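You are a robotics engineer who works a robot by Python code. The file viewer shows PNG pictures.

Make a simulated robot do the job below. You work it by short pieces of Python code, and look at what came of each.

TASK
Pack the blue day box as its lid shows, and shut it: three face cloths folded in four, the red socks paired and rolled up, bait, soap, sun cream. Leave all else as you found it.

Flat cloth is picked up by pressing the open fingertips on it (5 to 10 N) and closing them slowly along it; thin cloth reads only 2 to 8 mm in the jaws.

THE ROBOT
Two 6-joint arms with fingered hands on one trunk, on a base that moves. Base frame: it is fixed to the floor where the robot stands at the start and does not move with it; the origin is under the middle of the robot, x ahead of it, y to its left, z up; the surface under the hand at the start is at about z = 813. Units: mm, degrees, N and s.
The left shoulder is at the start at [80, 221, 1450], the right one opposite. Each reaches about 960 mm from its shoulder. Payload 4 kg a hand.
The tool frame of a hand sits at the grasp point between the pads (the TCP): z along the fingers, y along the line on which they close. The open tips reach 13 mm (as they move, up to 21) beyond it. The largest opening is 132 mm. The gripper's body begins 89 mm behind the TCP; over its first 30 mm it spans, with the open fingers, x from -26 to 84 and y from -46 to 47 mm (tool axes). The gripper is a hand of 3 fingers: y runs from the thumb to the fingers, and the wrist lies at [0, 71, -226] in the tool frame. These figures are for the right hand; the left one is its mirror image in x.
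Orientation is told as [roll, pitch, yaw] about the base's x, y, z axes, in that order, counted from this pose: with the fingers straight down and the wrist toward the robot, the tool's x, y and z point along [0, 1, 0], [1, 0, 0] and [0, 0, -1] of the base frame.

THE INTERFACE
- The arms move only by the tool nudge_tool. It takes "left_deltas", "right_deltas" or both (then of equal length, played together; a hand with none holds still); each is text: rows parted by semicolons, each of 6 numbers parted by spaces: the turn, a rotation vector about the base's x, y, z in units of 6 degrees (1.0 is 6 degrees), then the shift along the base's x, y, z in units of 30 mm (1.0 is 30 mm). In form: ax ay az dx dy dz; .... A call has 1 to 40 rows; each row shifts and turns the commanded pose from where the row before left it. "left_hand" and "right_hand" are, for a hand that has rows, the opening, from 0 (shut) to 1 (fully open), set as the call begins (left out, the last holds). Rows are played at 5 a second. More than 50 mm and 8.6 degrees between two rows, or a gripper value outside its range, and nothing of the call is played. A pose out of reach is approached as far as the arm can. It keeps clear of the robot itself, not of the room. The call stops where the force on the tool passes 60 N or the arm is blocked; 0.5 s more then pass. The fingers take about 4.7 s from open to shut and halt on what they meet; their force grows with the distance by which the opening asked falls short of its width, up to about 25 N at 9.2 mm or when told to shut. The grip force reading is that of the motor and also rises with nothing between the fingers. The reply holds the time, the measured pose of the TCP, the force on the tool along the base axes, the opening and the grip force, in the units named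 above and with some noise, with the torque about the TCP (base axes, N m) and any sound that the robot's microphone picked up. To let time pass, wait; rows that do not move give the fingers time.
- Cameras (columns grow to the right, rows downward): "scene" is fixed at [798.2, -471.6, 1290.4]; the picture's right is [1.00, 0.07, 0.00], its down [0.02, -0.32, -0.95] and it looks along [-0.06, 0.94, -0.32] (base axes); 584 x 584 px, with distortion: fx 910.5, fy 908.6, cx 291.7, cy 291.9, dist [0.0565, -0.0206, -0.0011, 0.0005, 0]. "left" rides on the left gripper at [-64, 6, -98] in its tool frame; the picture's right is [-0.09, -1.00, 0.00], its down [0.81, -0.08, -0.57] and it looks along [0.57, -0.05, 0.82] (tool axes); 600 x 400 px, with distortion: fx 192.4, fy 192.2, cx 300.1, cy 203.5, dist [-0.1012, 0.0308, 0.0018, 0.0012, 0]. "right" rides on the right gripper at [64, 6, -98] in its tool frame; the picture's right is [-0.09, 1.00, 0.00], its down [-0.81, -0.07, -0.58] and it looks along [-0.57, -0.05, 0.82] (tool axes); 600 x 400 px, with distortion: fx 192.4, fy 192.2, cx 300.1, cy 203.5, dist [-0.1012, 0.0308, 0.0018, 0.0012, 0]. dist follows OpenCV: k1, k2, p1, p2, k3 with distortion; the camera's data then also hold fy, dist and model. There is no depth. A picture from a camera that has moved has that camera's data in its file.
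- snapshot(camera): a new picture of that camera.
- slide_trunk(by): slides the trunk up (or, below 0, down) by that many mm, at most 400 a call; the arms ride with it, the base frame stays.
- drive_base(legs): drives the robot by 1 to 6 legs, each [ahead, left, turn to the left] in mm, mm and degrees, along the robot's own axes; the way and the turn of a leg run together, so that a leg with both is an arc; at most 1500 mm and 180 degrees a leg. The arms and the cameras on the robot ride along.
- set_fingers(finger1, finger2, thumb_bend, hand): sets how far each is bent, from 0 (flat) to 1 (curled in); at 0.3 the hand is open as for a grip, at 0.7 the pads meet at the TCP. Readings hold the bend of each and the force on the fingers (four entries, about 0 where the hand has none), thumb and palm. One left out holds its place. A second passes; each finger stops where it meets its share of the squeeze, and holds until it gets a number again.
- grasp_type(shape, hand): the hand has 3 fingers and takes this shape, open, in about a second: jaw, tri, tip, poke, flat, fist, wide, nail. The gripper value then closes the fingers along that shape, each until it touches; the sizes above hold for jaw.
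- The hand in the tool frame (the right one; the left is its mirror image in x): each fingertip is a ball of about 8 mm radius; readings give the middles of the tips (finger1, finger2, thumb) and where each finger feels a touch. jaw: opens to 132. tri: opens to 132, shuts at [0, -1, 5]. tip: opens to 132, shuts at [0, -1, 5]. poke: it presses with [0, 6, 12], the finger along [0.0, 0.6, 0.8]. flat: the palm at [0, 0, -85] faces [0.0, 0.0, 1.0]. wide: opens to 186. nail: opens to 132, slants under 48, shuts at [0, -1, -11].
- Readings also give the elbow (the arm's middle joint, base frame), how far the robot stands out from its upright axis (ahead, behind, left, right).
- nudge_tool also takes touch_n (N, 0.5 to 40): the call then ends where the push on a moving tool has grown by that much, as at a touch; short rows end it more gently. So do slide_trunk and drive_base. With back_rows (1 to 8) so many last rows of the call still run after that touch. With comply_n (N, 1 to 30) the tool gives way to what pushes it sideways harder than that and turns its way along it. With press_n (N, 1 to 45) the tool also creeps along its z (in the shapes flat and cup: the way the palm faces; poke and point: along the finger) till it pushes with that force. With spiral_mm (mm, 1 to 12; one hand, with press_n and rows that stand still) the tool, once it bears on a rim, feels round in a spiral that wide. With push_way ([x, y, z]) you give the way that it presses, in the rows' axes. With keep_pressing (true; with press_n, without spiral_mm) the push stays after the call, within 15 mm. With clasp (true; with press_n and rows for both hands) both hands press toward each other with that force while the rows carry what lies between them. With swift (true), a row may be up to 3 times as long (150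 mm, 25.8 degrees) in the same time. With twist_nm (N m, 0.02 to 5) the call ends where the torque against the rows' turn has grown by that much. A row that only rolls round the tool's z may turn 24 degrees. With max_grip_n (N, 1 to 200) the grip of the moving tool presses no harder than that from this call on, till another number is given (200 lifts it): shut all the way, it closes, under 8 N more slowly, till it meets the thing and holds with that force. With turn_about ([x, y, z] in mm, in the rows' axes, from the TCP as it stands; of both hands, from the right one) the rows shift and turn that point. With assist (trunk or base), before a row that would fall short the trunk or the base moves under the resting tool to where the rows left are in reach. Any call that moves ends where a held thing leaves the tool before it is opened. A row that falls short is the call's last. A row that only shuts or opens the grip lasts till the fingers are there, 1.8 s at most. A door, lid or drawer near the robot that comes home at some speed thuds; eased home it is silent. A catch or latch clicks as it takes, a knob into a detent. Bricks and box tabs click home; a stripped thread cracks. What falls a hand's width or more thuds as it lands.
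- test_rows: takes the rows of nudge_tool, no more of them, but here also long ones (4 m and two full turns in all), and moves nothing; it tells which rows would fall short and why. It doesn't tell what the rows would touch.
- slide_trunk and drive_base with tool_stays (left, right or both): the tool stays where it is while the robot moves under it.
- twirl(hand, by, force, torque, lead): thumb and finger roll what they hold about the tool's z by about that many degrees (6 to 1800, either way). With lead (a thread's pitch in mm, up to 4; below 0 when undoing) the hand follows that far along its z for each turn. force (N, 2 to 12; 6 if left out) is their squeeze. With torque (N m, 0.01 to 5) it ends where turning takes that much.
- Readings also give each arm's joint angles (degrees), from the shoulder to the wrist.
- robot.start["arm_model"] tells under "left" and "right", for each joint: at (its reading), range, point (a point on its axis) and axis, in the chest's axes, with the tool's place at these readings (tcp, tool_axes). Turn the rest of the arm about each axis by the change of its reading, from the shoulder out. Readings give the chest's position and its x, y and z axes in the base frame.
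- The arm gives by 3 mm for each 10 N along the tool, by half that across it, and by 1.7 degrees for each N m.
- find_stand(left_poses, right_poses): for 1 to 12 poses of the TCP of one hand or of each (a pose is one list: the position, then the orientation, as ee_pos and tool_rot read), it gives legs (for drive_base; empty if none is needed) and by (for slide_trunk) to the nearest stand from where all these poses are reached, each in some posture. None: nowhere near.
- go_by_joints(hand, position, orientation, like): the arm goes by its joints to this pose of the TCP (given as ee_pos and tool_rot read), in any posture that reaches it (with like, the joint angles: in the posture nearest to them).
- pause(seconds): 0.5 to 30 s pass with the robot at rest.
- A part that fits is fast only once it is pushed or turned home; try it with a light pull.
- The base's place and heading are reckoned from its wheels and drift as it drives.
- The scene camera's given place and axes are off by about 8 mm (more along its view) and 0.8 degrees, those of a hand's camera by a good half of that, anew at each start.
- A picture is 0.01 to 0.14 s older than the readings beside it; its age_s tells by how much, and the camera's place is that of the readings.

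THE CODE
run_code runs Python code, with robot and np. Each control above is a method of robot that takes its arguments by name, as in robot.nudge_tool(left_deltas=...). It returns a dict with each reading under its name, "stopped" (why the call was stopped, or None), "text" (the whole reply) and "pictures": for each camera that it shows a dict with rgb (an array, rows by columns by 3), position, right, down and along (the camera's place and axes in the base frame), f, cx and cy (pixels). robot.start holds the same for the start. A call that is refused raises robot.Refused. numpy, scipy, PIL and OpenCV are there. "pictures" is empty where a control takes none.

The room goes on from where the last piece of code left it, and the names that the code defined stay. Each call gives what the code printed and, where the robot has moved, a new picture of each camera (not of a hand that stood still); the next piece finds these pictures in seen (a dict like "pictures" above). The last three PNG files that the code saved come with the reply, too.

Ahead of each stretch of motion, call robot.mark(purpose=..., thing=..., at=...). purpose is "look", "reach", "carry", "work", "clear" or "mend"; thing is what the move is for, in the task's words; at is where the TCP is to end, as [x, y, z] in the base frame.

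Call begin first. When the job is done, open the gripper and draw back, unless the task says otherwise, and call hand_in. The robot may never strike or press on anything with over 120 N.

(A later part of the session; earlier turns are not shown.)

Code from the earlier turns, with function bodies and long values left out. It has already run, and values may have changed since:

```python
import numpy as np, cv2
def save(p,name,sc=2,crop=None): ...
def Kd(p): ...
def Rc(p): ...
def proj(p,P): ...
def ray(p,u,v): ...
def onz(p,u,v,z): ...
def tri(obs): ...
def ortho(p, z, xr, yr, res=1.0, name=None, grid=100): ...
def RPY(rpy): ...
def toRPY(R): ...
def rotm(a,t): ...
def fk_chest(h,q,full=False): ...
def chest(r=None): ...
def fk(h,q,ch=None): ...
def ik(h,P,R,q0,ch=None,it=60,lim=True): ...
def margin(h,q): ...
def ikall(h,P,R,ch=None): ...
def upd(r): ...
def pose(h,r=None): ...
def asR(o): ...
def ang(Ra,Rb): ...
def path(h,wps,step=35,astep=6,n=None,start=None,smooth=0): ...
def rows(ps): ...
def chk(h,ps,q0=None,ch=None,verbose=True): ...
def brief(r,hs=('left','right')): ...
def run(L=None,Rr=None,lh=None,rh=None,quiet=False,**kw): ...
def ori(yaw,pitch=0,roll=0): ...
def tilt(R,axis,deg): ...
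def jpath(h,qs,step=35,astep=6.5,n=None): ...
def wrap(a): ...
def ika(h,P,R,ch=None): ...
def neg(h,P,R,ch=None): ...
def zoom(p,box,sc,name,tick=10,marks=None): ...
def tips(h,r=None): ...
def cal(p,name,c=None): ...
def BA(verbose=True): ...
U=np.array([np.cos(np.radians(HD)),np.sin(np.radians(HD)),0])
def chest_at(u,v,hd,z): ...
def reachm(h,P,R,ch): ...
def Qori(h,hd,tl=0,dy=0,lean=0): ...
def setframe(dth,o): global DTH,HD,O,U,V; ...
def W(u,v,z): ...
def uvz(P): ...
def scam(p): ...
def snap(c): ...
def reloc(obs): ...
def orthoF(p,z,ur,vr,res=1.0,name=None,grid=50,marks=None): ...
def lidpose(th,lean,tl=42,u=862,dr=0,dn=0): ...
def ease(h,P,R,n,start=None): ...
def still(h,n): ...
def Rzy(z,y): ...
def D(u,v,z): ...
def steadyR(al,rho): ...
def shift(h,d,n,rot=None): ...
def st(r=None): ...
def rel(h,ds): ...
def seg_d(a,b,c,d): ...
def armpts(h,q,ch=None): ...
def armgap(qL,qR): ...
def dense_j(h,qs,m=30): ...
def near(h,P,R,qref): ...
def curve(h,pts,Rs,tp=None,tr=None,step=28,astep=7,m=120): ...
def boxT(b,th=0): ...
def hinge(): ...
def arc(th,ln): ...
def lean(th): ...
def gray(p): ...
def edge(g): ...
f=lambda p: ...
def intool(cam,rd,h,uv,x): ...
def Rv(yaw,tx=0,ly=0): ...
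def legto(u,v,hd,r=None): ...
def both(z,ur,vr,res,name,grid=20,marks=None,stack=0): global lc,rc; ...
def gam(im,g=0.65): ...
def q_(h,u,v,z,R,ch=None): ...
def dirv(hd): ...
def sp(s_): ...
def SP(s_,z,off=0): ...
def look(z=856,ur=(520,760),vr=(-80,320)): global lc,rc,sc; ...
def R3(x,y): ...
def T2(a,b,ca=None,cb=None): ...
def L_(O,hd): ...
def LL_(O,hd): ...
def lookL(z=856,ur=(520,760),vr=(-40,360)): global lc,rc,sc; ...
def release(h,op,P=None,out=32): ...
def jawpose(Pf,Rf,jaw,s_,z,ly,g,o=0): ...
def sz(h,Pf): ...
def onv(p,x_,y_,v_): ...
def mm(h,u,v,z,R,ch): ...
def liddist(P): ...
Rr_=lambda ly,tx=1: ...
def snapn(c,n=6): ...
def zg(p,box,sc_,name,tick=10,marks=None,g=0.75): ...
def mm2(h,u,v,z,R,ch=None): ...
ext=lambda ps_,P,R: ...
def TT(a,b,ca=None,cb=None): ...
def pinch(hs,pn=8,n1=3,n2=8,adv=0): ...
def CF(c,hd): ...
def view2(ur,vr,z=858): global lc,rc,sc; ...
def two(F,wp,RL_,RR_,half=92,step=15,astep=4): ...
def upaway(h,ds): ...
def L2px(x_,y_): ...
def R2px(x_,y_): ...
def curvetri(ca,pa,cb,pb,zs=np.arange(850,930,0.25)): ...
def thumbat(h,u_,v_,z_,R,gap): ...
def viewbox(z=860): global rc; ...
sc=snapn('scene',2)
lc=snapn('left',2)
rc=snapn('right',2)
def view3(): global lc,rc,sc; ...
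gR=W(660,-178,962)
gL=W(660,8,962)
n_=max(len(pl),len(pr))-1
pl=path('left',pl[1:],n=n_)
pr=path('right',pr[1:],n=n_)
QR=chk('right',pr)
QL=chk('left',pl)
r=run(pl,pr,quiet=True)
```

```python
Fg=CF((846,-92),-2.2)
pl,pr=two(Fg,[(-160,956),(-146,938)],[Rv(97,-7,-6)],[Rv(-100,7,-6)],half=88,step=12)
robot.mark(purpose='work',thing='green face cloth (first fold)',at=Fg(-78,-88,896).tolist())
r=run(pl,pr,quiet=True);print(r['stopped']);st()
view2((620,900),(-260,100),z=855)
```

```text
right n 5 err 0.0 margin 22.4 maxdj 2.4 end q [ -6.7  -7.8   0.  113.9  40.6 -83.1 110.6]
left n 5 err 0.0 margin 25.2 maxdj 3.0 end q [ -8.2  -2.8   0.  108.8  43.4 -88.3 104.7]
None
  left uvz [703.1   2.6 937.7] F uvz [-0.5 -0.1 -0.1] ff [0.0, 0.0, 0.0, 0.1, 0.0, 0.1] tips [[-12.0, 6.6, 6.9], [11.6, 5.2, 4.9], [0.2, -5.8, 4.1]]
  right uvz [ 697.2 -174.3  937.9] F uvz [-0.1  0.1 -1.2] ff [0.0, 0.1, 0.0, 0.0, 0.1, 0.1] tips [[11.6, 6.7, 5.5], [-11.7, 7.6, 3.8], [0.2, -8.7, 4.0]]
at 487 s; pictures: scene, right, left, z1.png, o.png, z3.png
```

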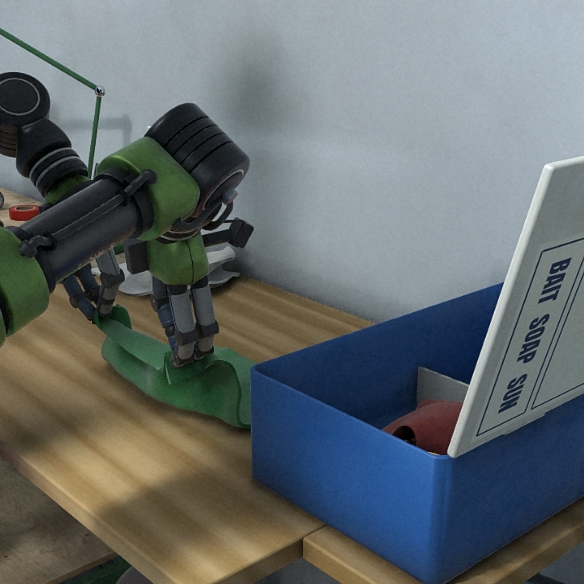

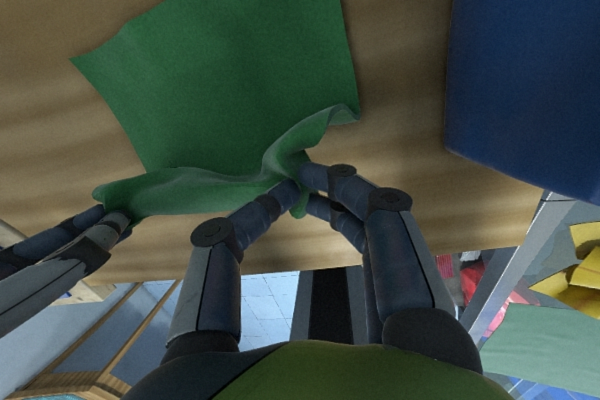

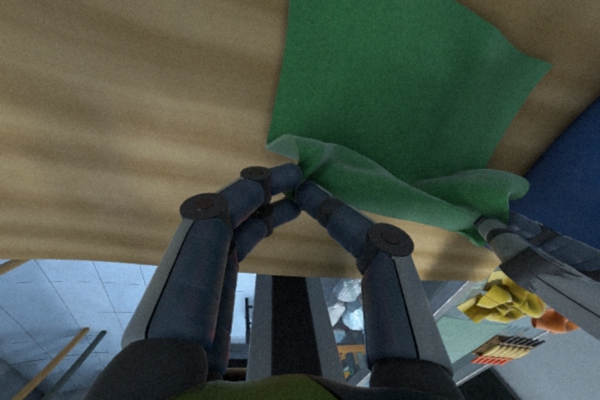

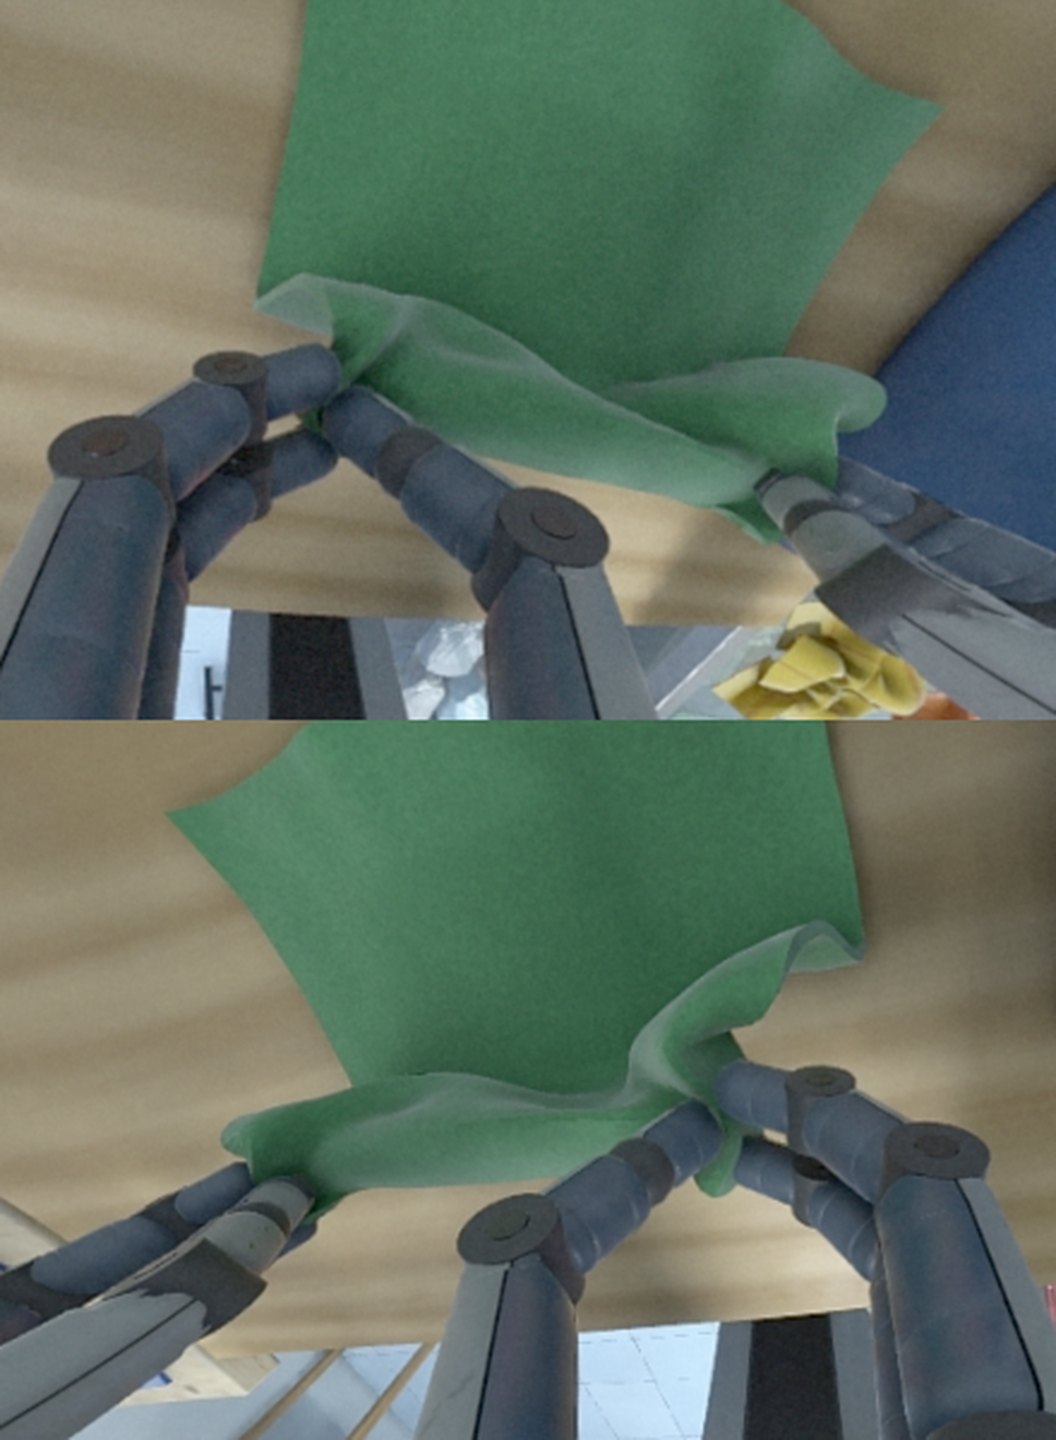

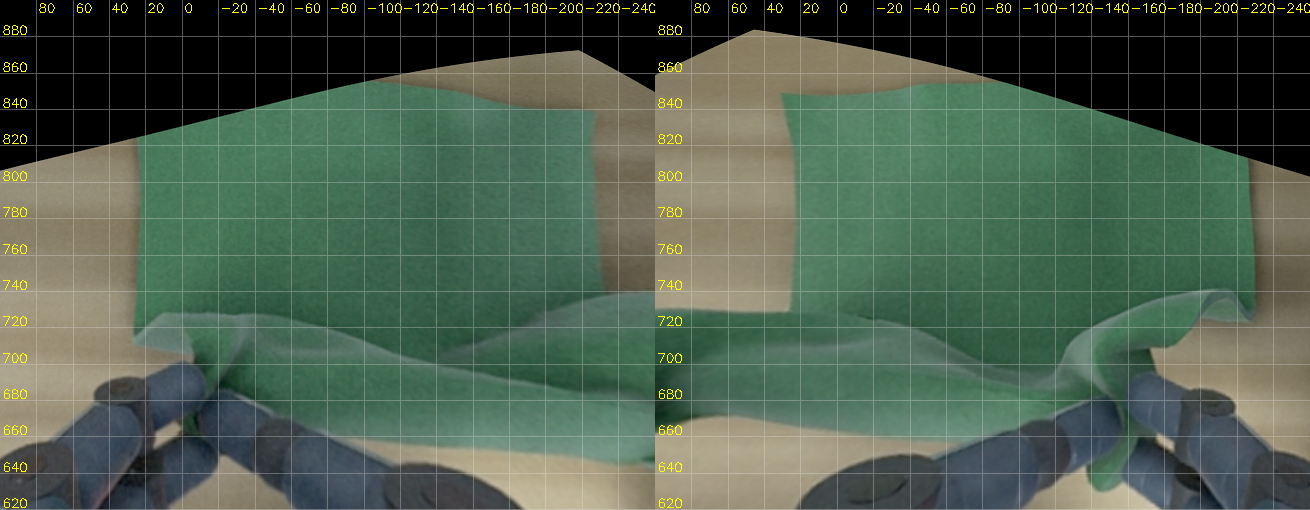

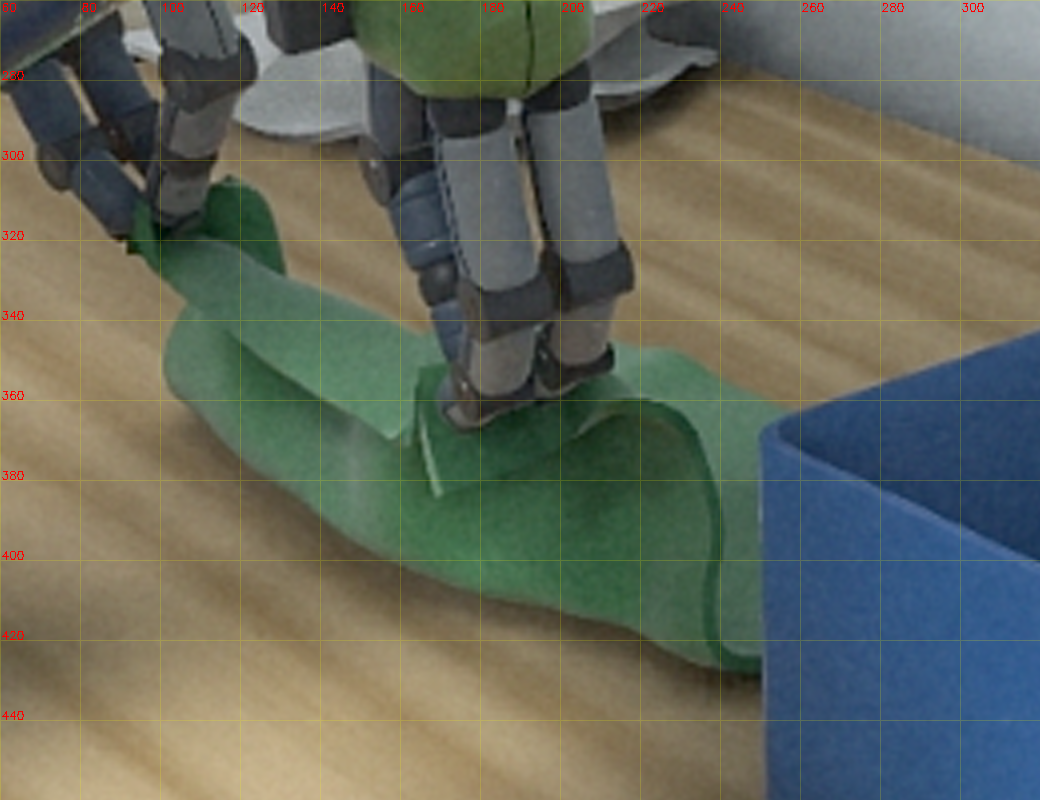

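```python
F2=CF((0,-86),0)
for u_,z_ in[(745,1095),(800,1078),(860,1030),(915,965)]:
    print(u_,z_,[(q_('left',u_,2,z_,Rv(100,-t_,-6))[1],q_('right',u_,-174,z_,Rv(-102,t_,-6))[1]) for t_ in(0,8,15,22)])
pl,pr=two(F2,[(722,1010),(745,1092)],[Rv(101,-18,-6)],[Rv(-102,16,-6)],half=88,step=22)
robot.mark(purpose='work',thing='green face cloth (first fold)',at=pr[-1][0].tolist())
r=run(pl,pr,quiet=True);print(r['stopped']);st()
lc=snapn('left',2);rc=snapn('right',2);sc=snapn('scene',2)
zg(sc,(60,150,320,440),3.5,'z3.png',tick=20,g=0.6)
```

```text
745 1095 [(6, 9), (11, 13), (15, 17), (19, 15)]
800 1078 [(10, 12), (14, 16), (19, 21), (24, 26)]
860 1030 [(19, 20), (23, 24), (27, 29), (32, 34)]
915 965 [(30, 31), (34, 35), (37, 39), (42, 44)]
right n 8 err 0.0 margin 18.3 maxdj 2.2 end q [ -7.8   3.4   0.  128.7  36.1 -96.3 122.4]
left n 8 err 0.0 margin 18.2 maxdj 2.7 end q [ -9.9   5.3   0.  125.8  38.8 -96.8 117. ]
None
  left uvz [ 745.7    2.4 1091.9] F uvz [-0.5  0.2  0.1] ff [0.0, 0.1, 0.1, 0.1, 0.0, 0.0] tips [[-12.0, 6.6, 6.9], [11.6, 5.2, 4.9], [0.2, -5.8, 4.1]]
  right uvz [ 745.  -173.4 1091.4] F uvz [-0.5  0.7 -2.3] ff [0.1, 0.0, 0.0, 0.0, 0.1, 0.0] tips [[11.6, 6.7, 5.5], [-11.7, 7.6, 3.8], [0.2, -8.7, 4.0]]
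at 492 s; pictures: scene, right, left, z3.png
```

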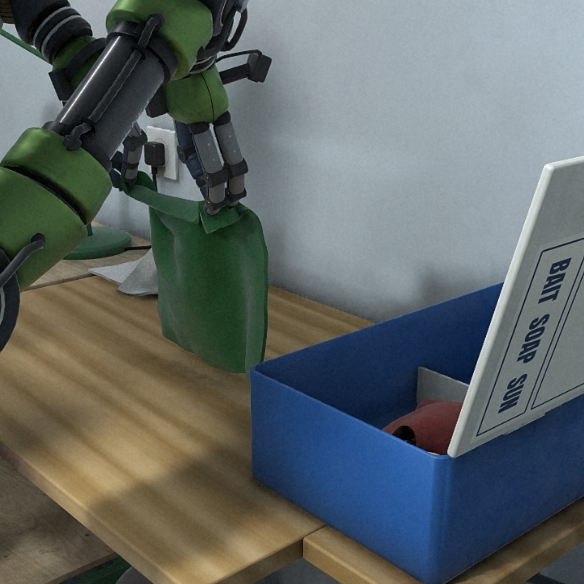

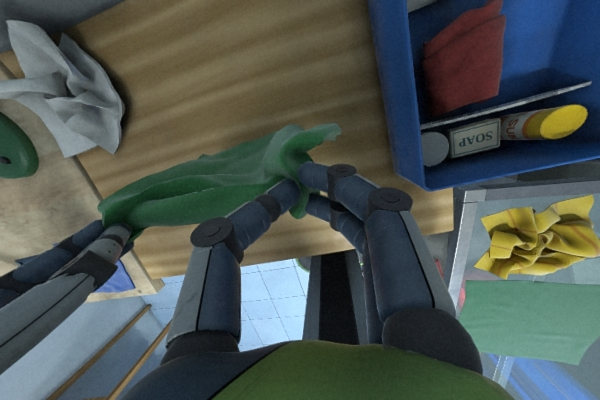

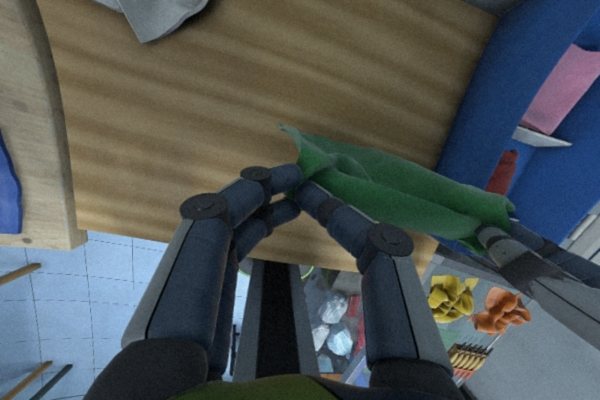

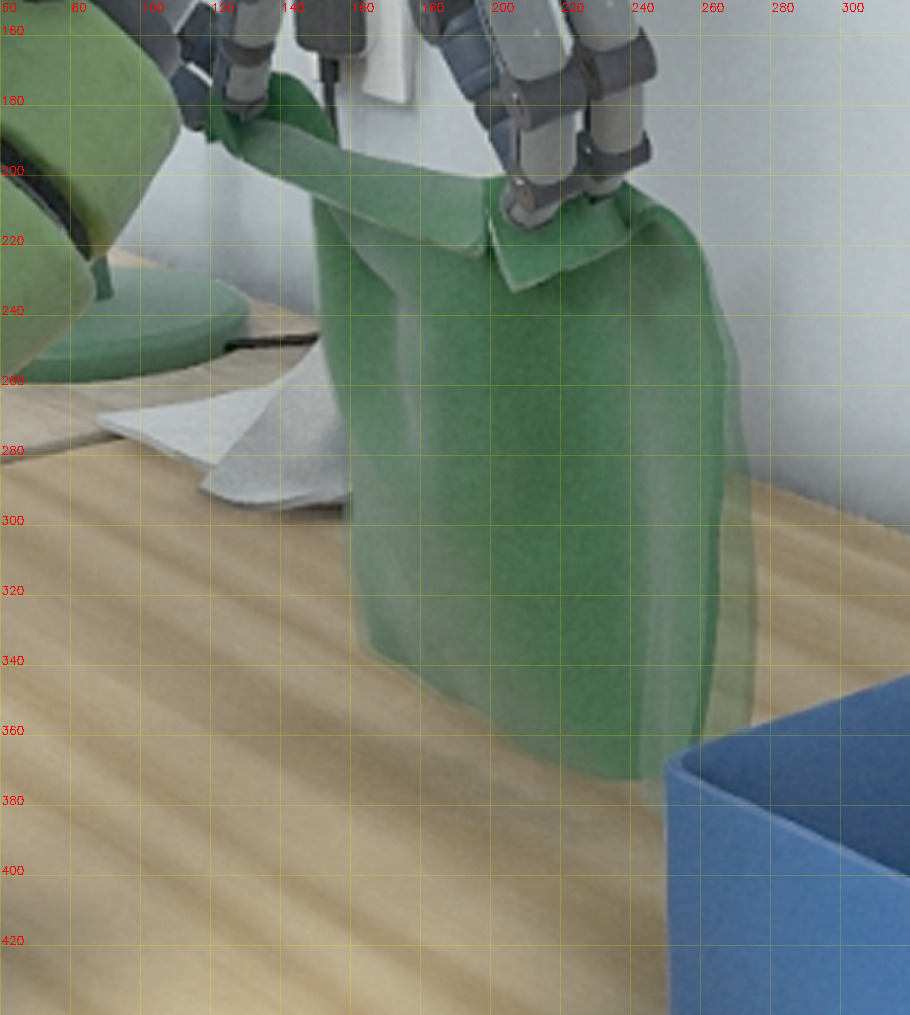

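```python
def onu(p,x_,y_,u_):
    r_=ray(p,x_,y_);p0=np.array(p['position']);a_=uvz(p0);t=(u_-a_[0])/(r_@U);return uvz(p0+t*r_)
sc=snap('scene');rc=snap('right');lc=snap('left')
zg(sc,(130,280,300,400),6,'z3.png',tick=10,g=0.6)
zg(lc,(250,100,350,180),6,'z1.png',tick=10,g=0.6)
zg(rc,(270,100,370,180),6,'z2.png',tick=10,g=0.6)
for px in[(166,336),(215,365),(250,378)]:print(px,[onu(sc,*px,u_).round(0).tolist() for u_ in(765,780,795)])
```

```text
(166, 336) [[765.0, -44.0, 896.0], [780.0, -21.0, 886.0], [795.0, 2.0, 875.0]]
(215, 365) [[765.0, -140.0, 889.0], [780.0, -120.0, 879.0], [795.0, -100.0, 868.0]]
(250, 378) [[765.0, -203.0, 894.0], [780.0, -184.0, 883.0], [795.0, -166.0, 873.0]]
at 494 s; pictures: z3.png, z1.png, z2.png
```

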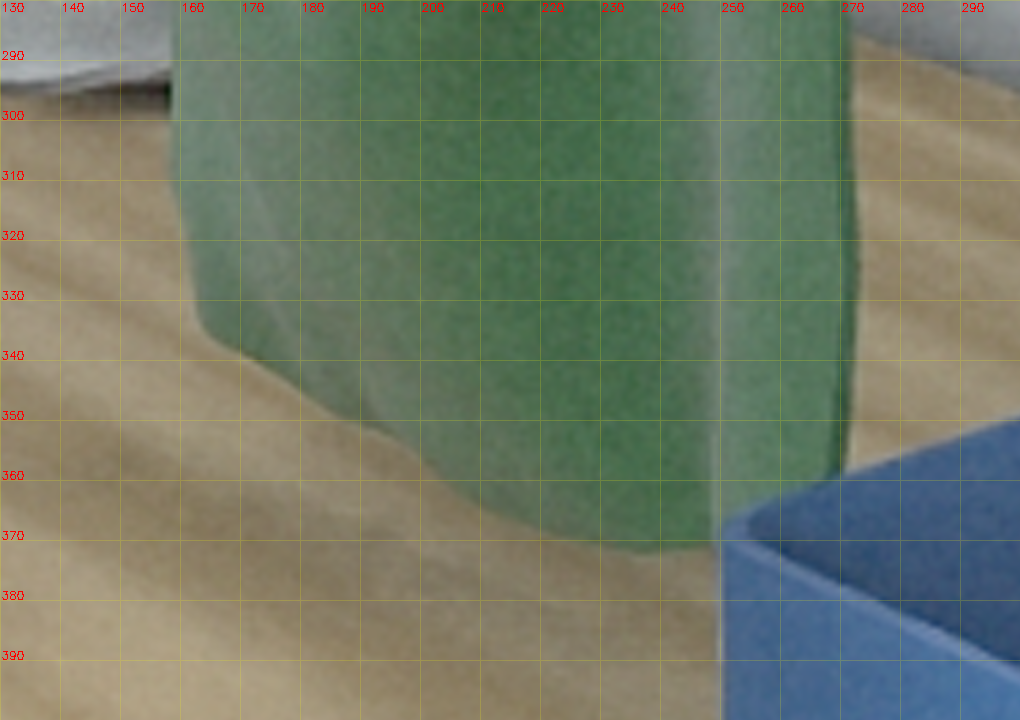

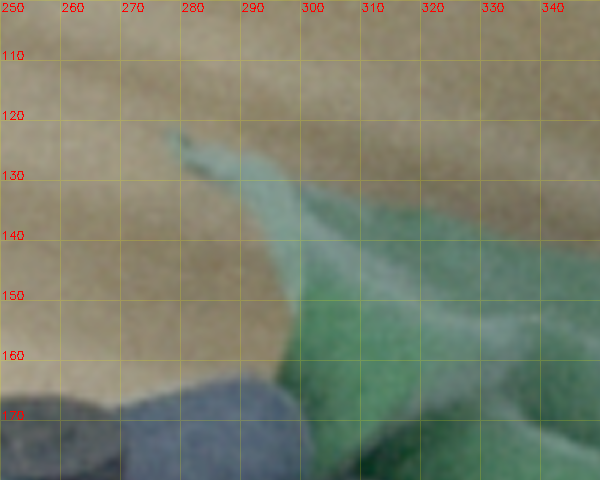

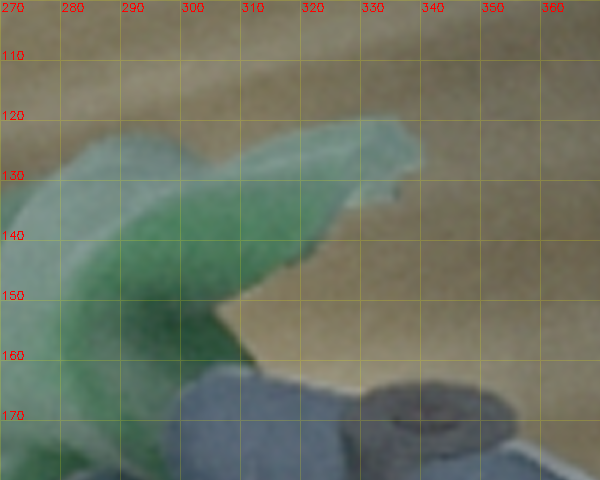

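```python
pl,pr=two(F2,[(758,1068),(815,1052),(872,1012),(915,962)],[Rv(101,-12,-6),Rv(100,-4,-5)],[Rv(-102,11,-6),Rv(-101,4,-5)],half=88,step=14)
r=run(pl,pr,quiet=True);print(r['stopped']);st()
view2((740,1000),(-260,100),z=855)
zg(sc,(120,240,380,440),4,'z3.png',tick=20,g=0.6)
```

```text
right n 16 err 0.0 margin 18.4 maxdj 4.6 end q [ -2.9  27.7   0.   72.5  41.7 -82.8 106.7]
left n 16 err 0.0 margin 17.9 maxdj 5.3 end q [ -6.7  32.2   0.   65.1  43.  -83.1 101.9]
None
  left uvz [915.3   1.9 962.2] F uvz [-0.3  0.4 -0.5] ff [0.2, 0.0, 0.1, 0.0, 0.0, 0.0] tips [[-12.2, 7.0, 5.3], [11.6, 5.2, 4.9], [0.2, -5.8, 4.1]]
  right uvz [ 914.6 -174.3  961.9] F uvz [-0.3  0.7 -1.4] ff [0.0, 0.0, 0.0, 0.1, 0.1, 0.0] tips [[11.6, 6.7, 5.5], [-11.7, 7.6, 3.8], [0.2, -8.7, 4.0]]
at 498 s; pictures: scene, right, left, z1.png, o.png, z3.png
```

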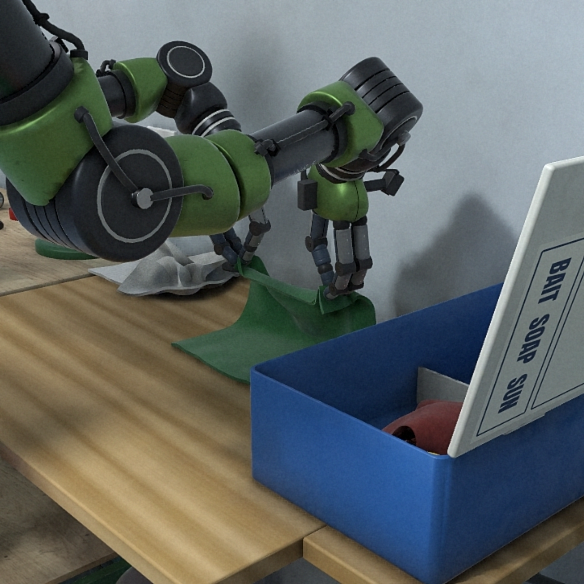

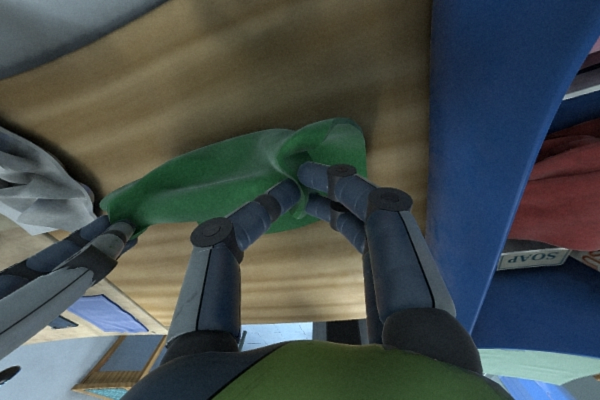

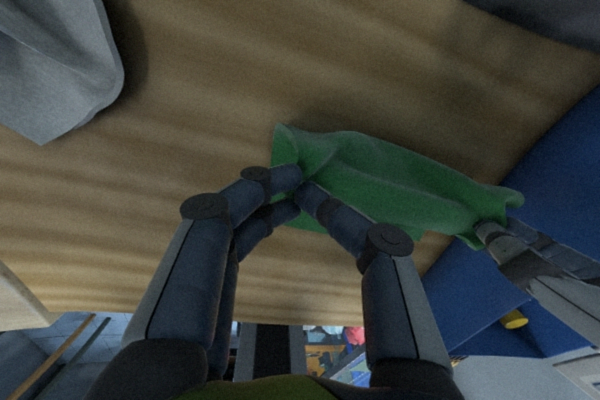

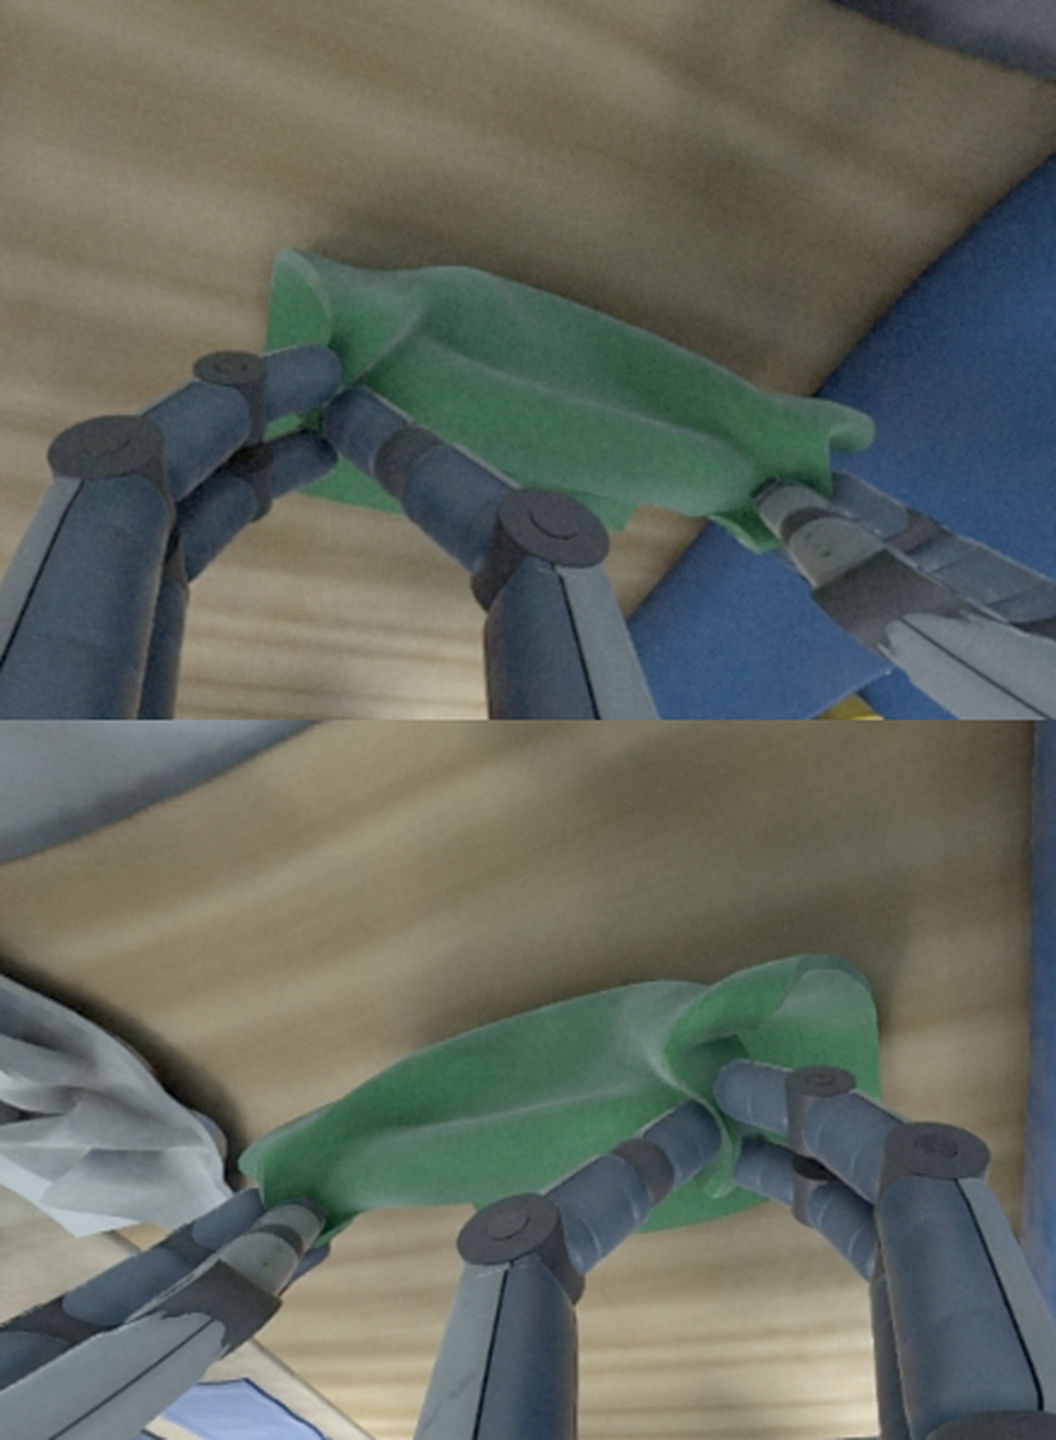

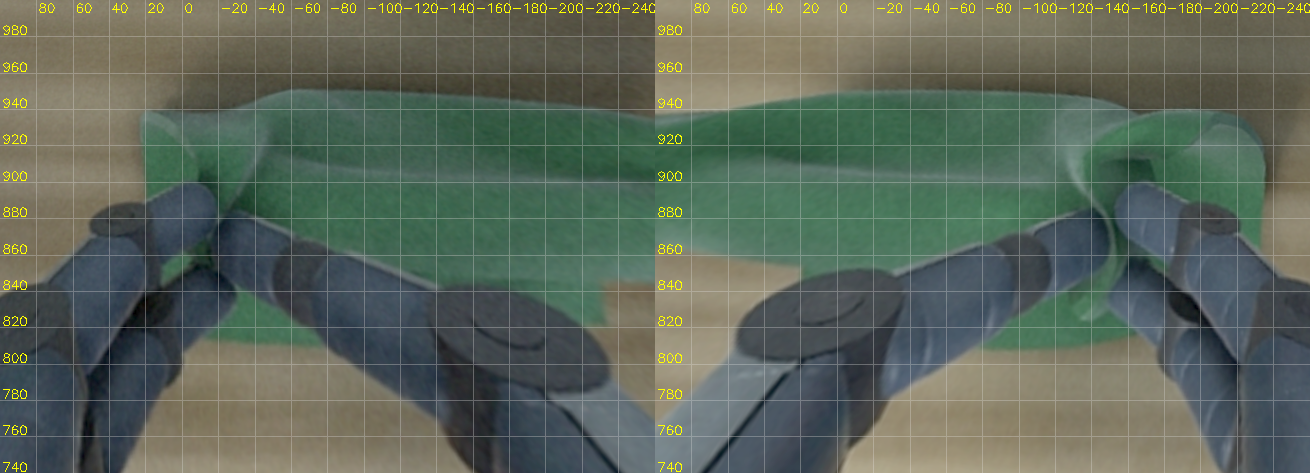

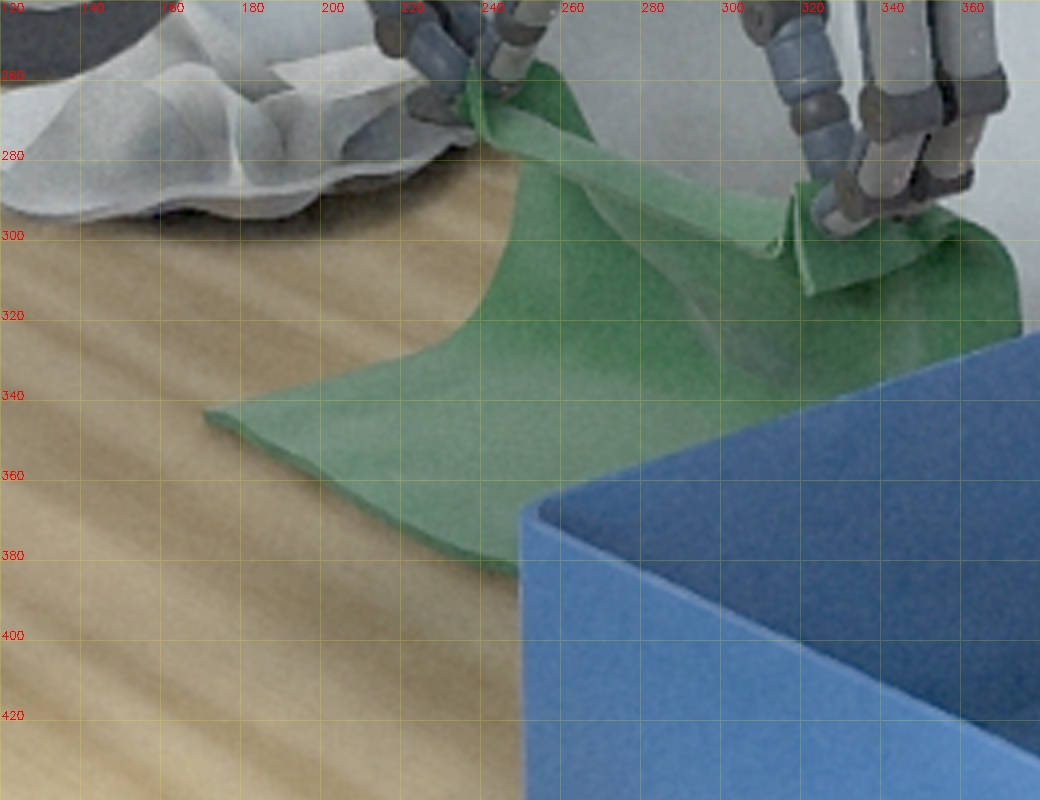

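```python
cL=uvz(onz(sc,171,342,854));cR=uvz(onz(lc,*L2px(627,528),854));print(cL,cR)
vc=(cL[1]+cR[1])/2+6
gL=W(cL[0]+16,vc+87,896);gR=W(cR[0]+22,vc-87,896)
pl=curve('left',[W(885,0,945),(gL+D(20,0,18)),gL],[Rv(96,0,-4)],step=12,astep=3)
pr=curve('right',[W(890,-177,945),(gR+D(20,0,18)),gR],[Rv(-94,0,-4)],step=12,astep=3)
n_=max(len(pl),len(pr))-1;pl=path('left',pl[1:],n=n_);pr=path('right',pr[1:],n=n_)
chk('right',pr);chk('left',pl);print([round(np.linalg.norm(a[0]-b[0])) for a,b in zip(pl,pr)])
robot.mark(purpose='work',thing='green face cloth (first fold)',at=gR.tolist())
r=run(pl,pr,quiet=True);print(r['stopped']);st()
view2((760,1000),(-280,80),z=858)
zg(sc,(120,240,380,440),4,'z3.png',tick=20,g=0.6)
```

```text
[818.1  25.7 854. ] [ 823.  -238.3  854. ]
right n 9 err 0.0 margin 28.4 maxdj 1.7 end q [ -1.9  19.4   0.   74.7  43.3 -86.6  99.5]
left n 9 err 0.0 margin 30.1 maxdj 1.9 end q [ -8.8  21.5   0.   71.5  43.2 -84.3 100.5]
[176, 177, 177, 177, 177, 176, 175, 174, 174, 174]
None
  left uvz [833.2 -13.3 895.2] F uvz [-0.1  0.1 -0.5] ff [0.0, 0.1, 0.0, 0.0, 0.0, 0.0] tips [[-12.2, 7.0, 5.3], [11.6, 5.2, 4.9], [0.2, -5.8, 4.1]]
  right uvz [ 845.  -187.4  896.3] F uvz [ 1.2  1.2 -0.1] ff [0.1, 0.0, 0.0, 0.0, 0.1, 0.0] tips [[11.6, 6.7, 5.5], [-11.7, 7.6, 3.8], [-0.2, -7.8, 3.7]]
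at 500 s; pictures: scene, right, left, z1.png, o.png, z3.png
```

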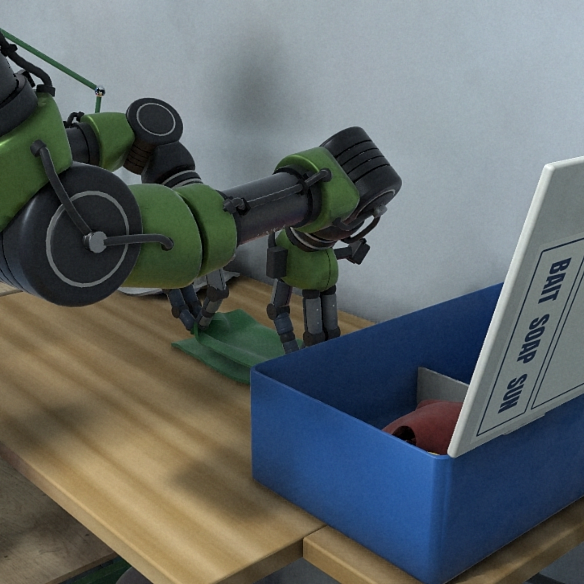

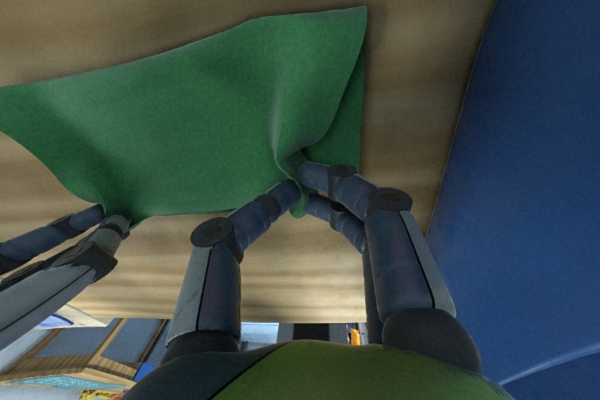

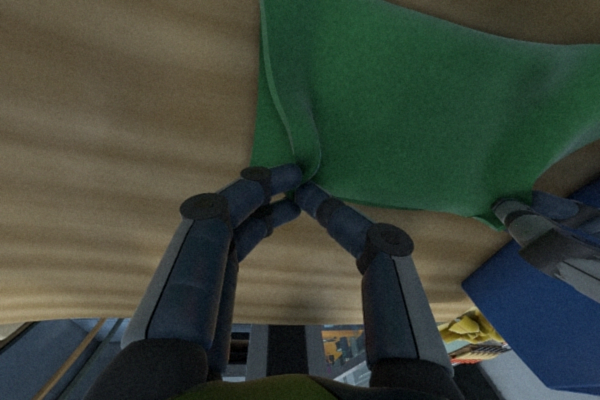

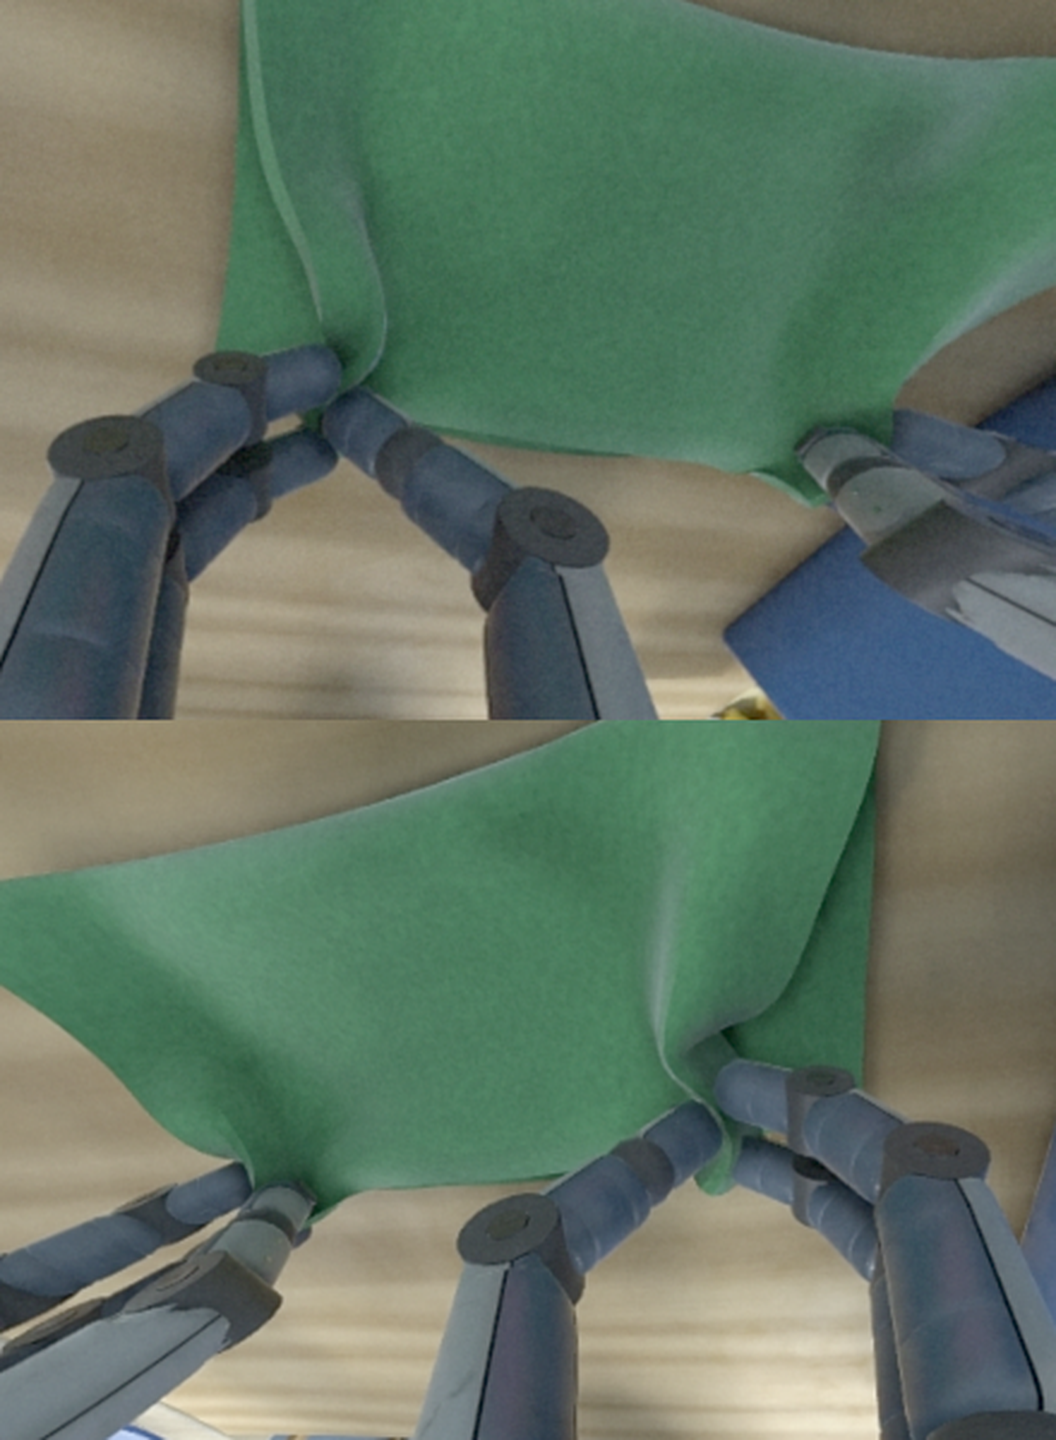

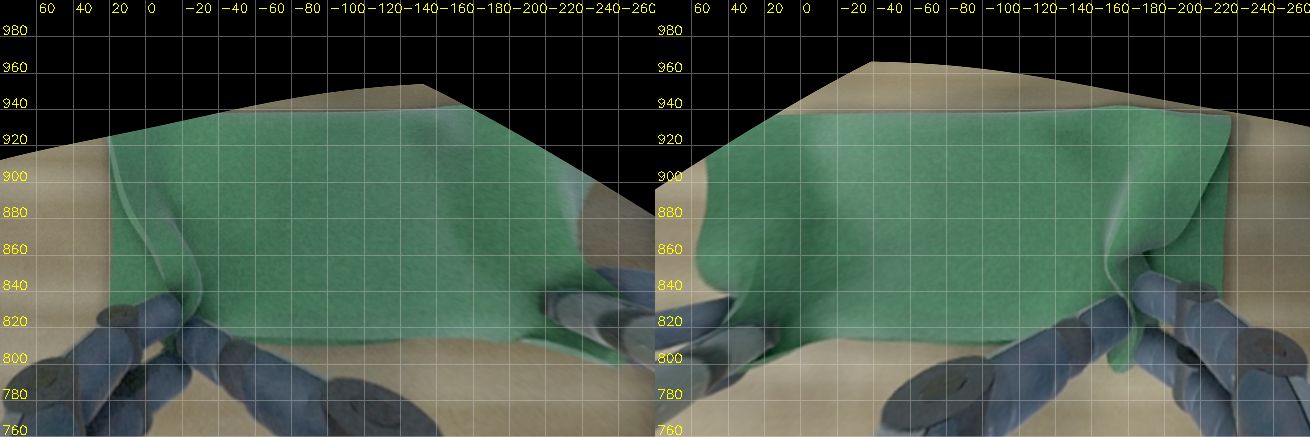

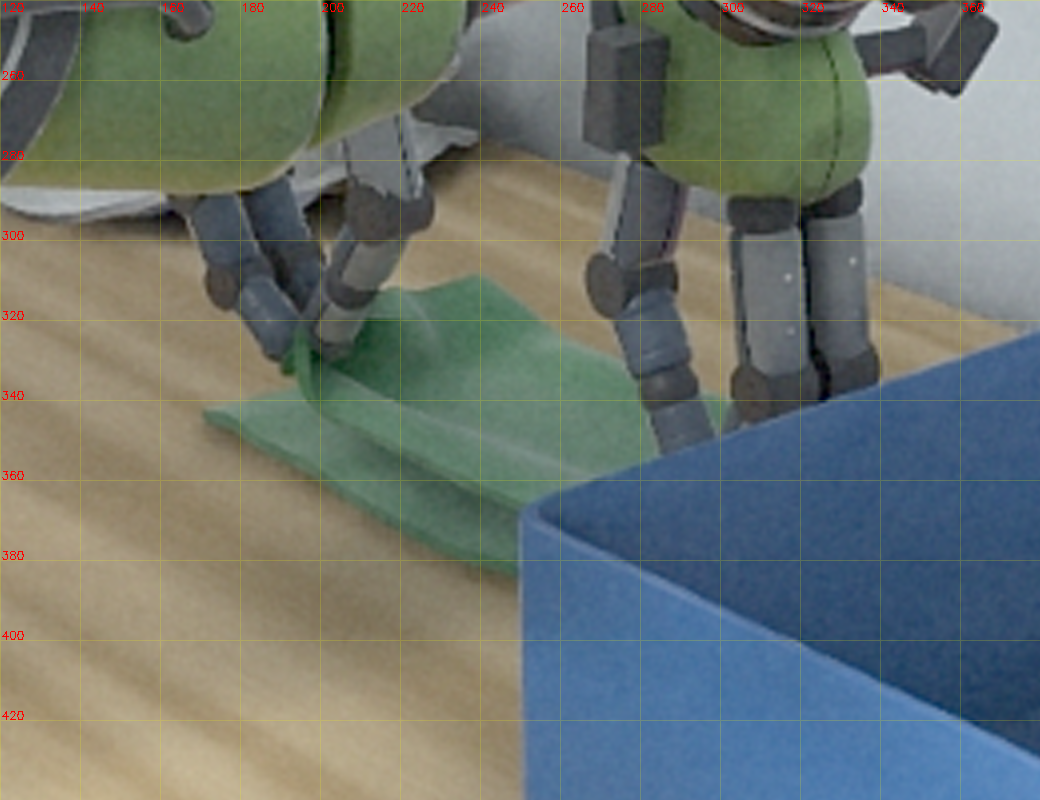

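```python
pl=upaway('left',[(-3,2,-3),(-4,5,-3),(-4,8,2),(-4,11,14),(-3,16,32),(0,26,50),(4,44,64)])
pr=upaway('right',[(-3,-2,-3),(-4,-5,-3),(-4,-8,2),(-4,-10,14),(-2,-6,32),(4,8,48),(12,30,56)])
robot.mark(purpose='clear',thing='green face cloth',at=pr[-1][0].tolist())
r=run(pl,pr,lh=0.24,rh=0.34,quiet=True);print(r['stopped']);st()
view2((760,1000),(-280,80),z=860)
zg(sc,(120,240,380,440),4,'z3.png',tick=20,g=0.6)
```

```text
None
  left uvz [837.3  30.8 959.3] F uvz [-0.7 -0.3 -0.9] ff [0.0, 0.1, 0.0, 0.0, 0.1, 0.1] tips [[-12.2, 24.3, 5.1], [11.4, 24.4, 4.6], [0.0, -25.6, 4.0]]
  right uvz [ 857.  -157.   952.4] F uvz [ 0.1  0.1 -1.5] ff [0.0, 0.1, 0.0, 0.0, 0.0, 0.0] tips [[11.6, 30.9, 5.1], [-11.7, 30.0, 5.4], [0.0, -32.2, 3.9]]
at 502 s; pictures: scene, right, left, z1.png, o.png, z3.png
```

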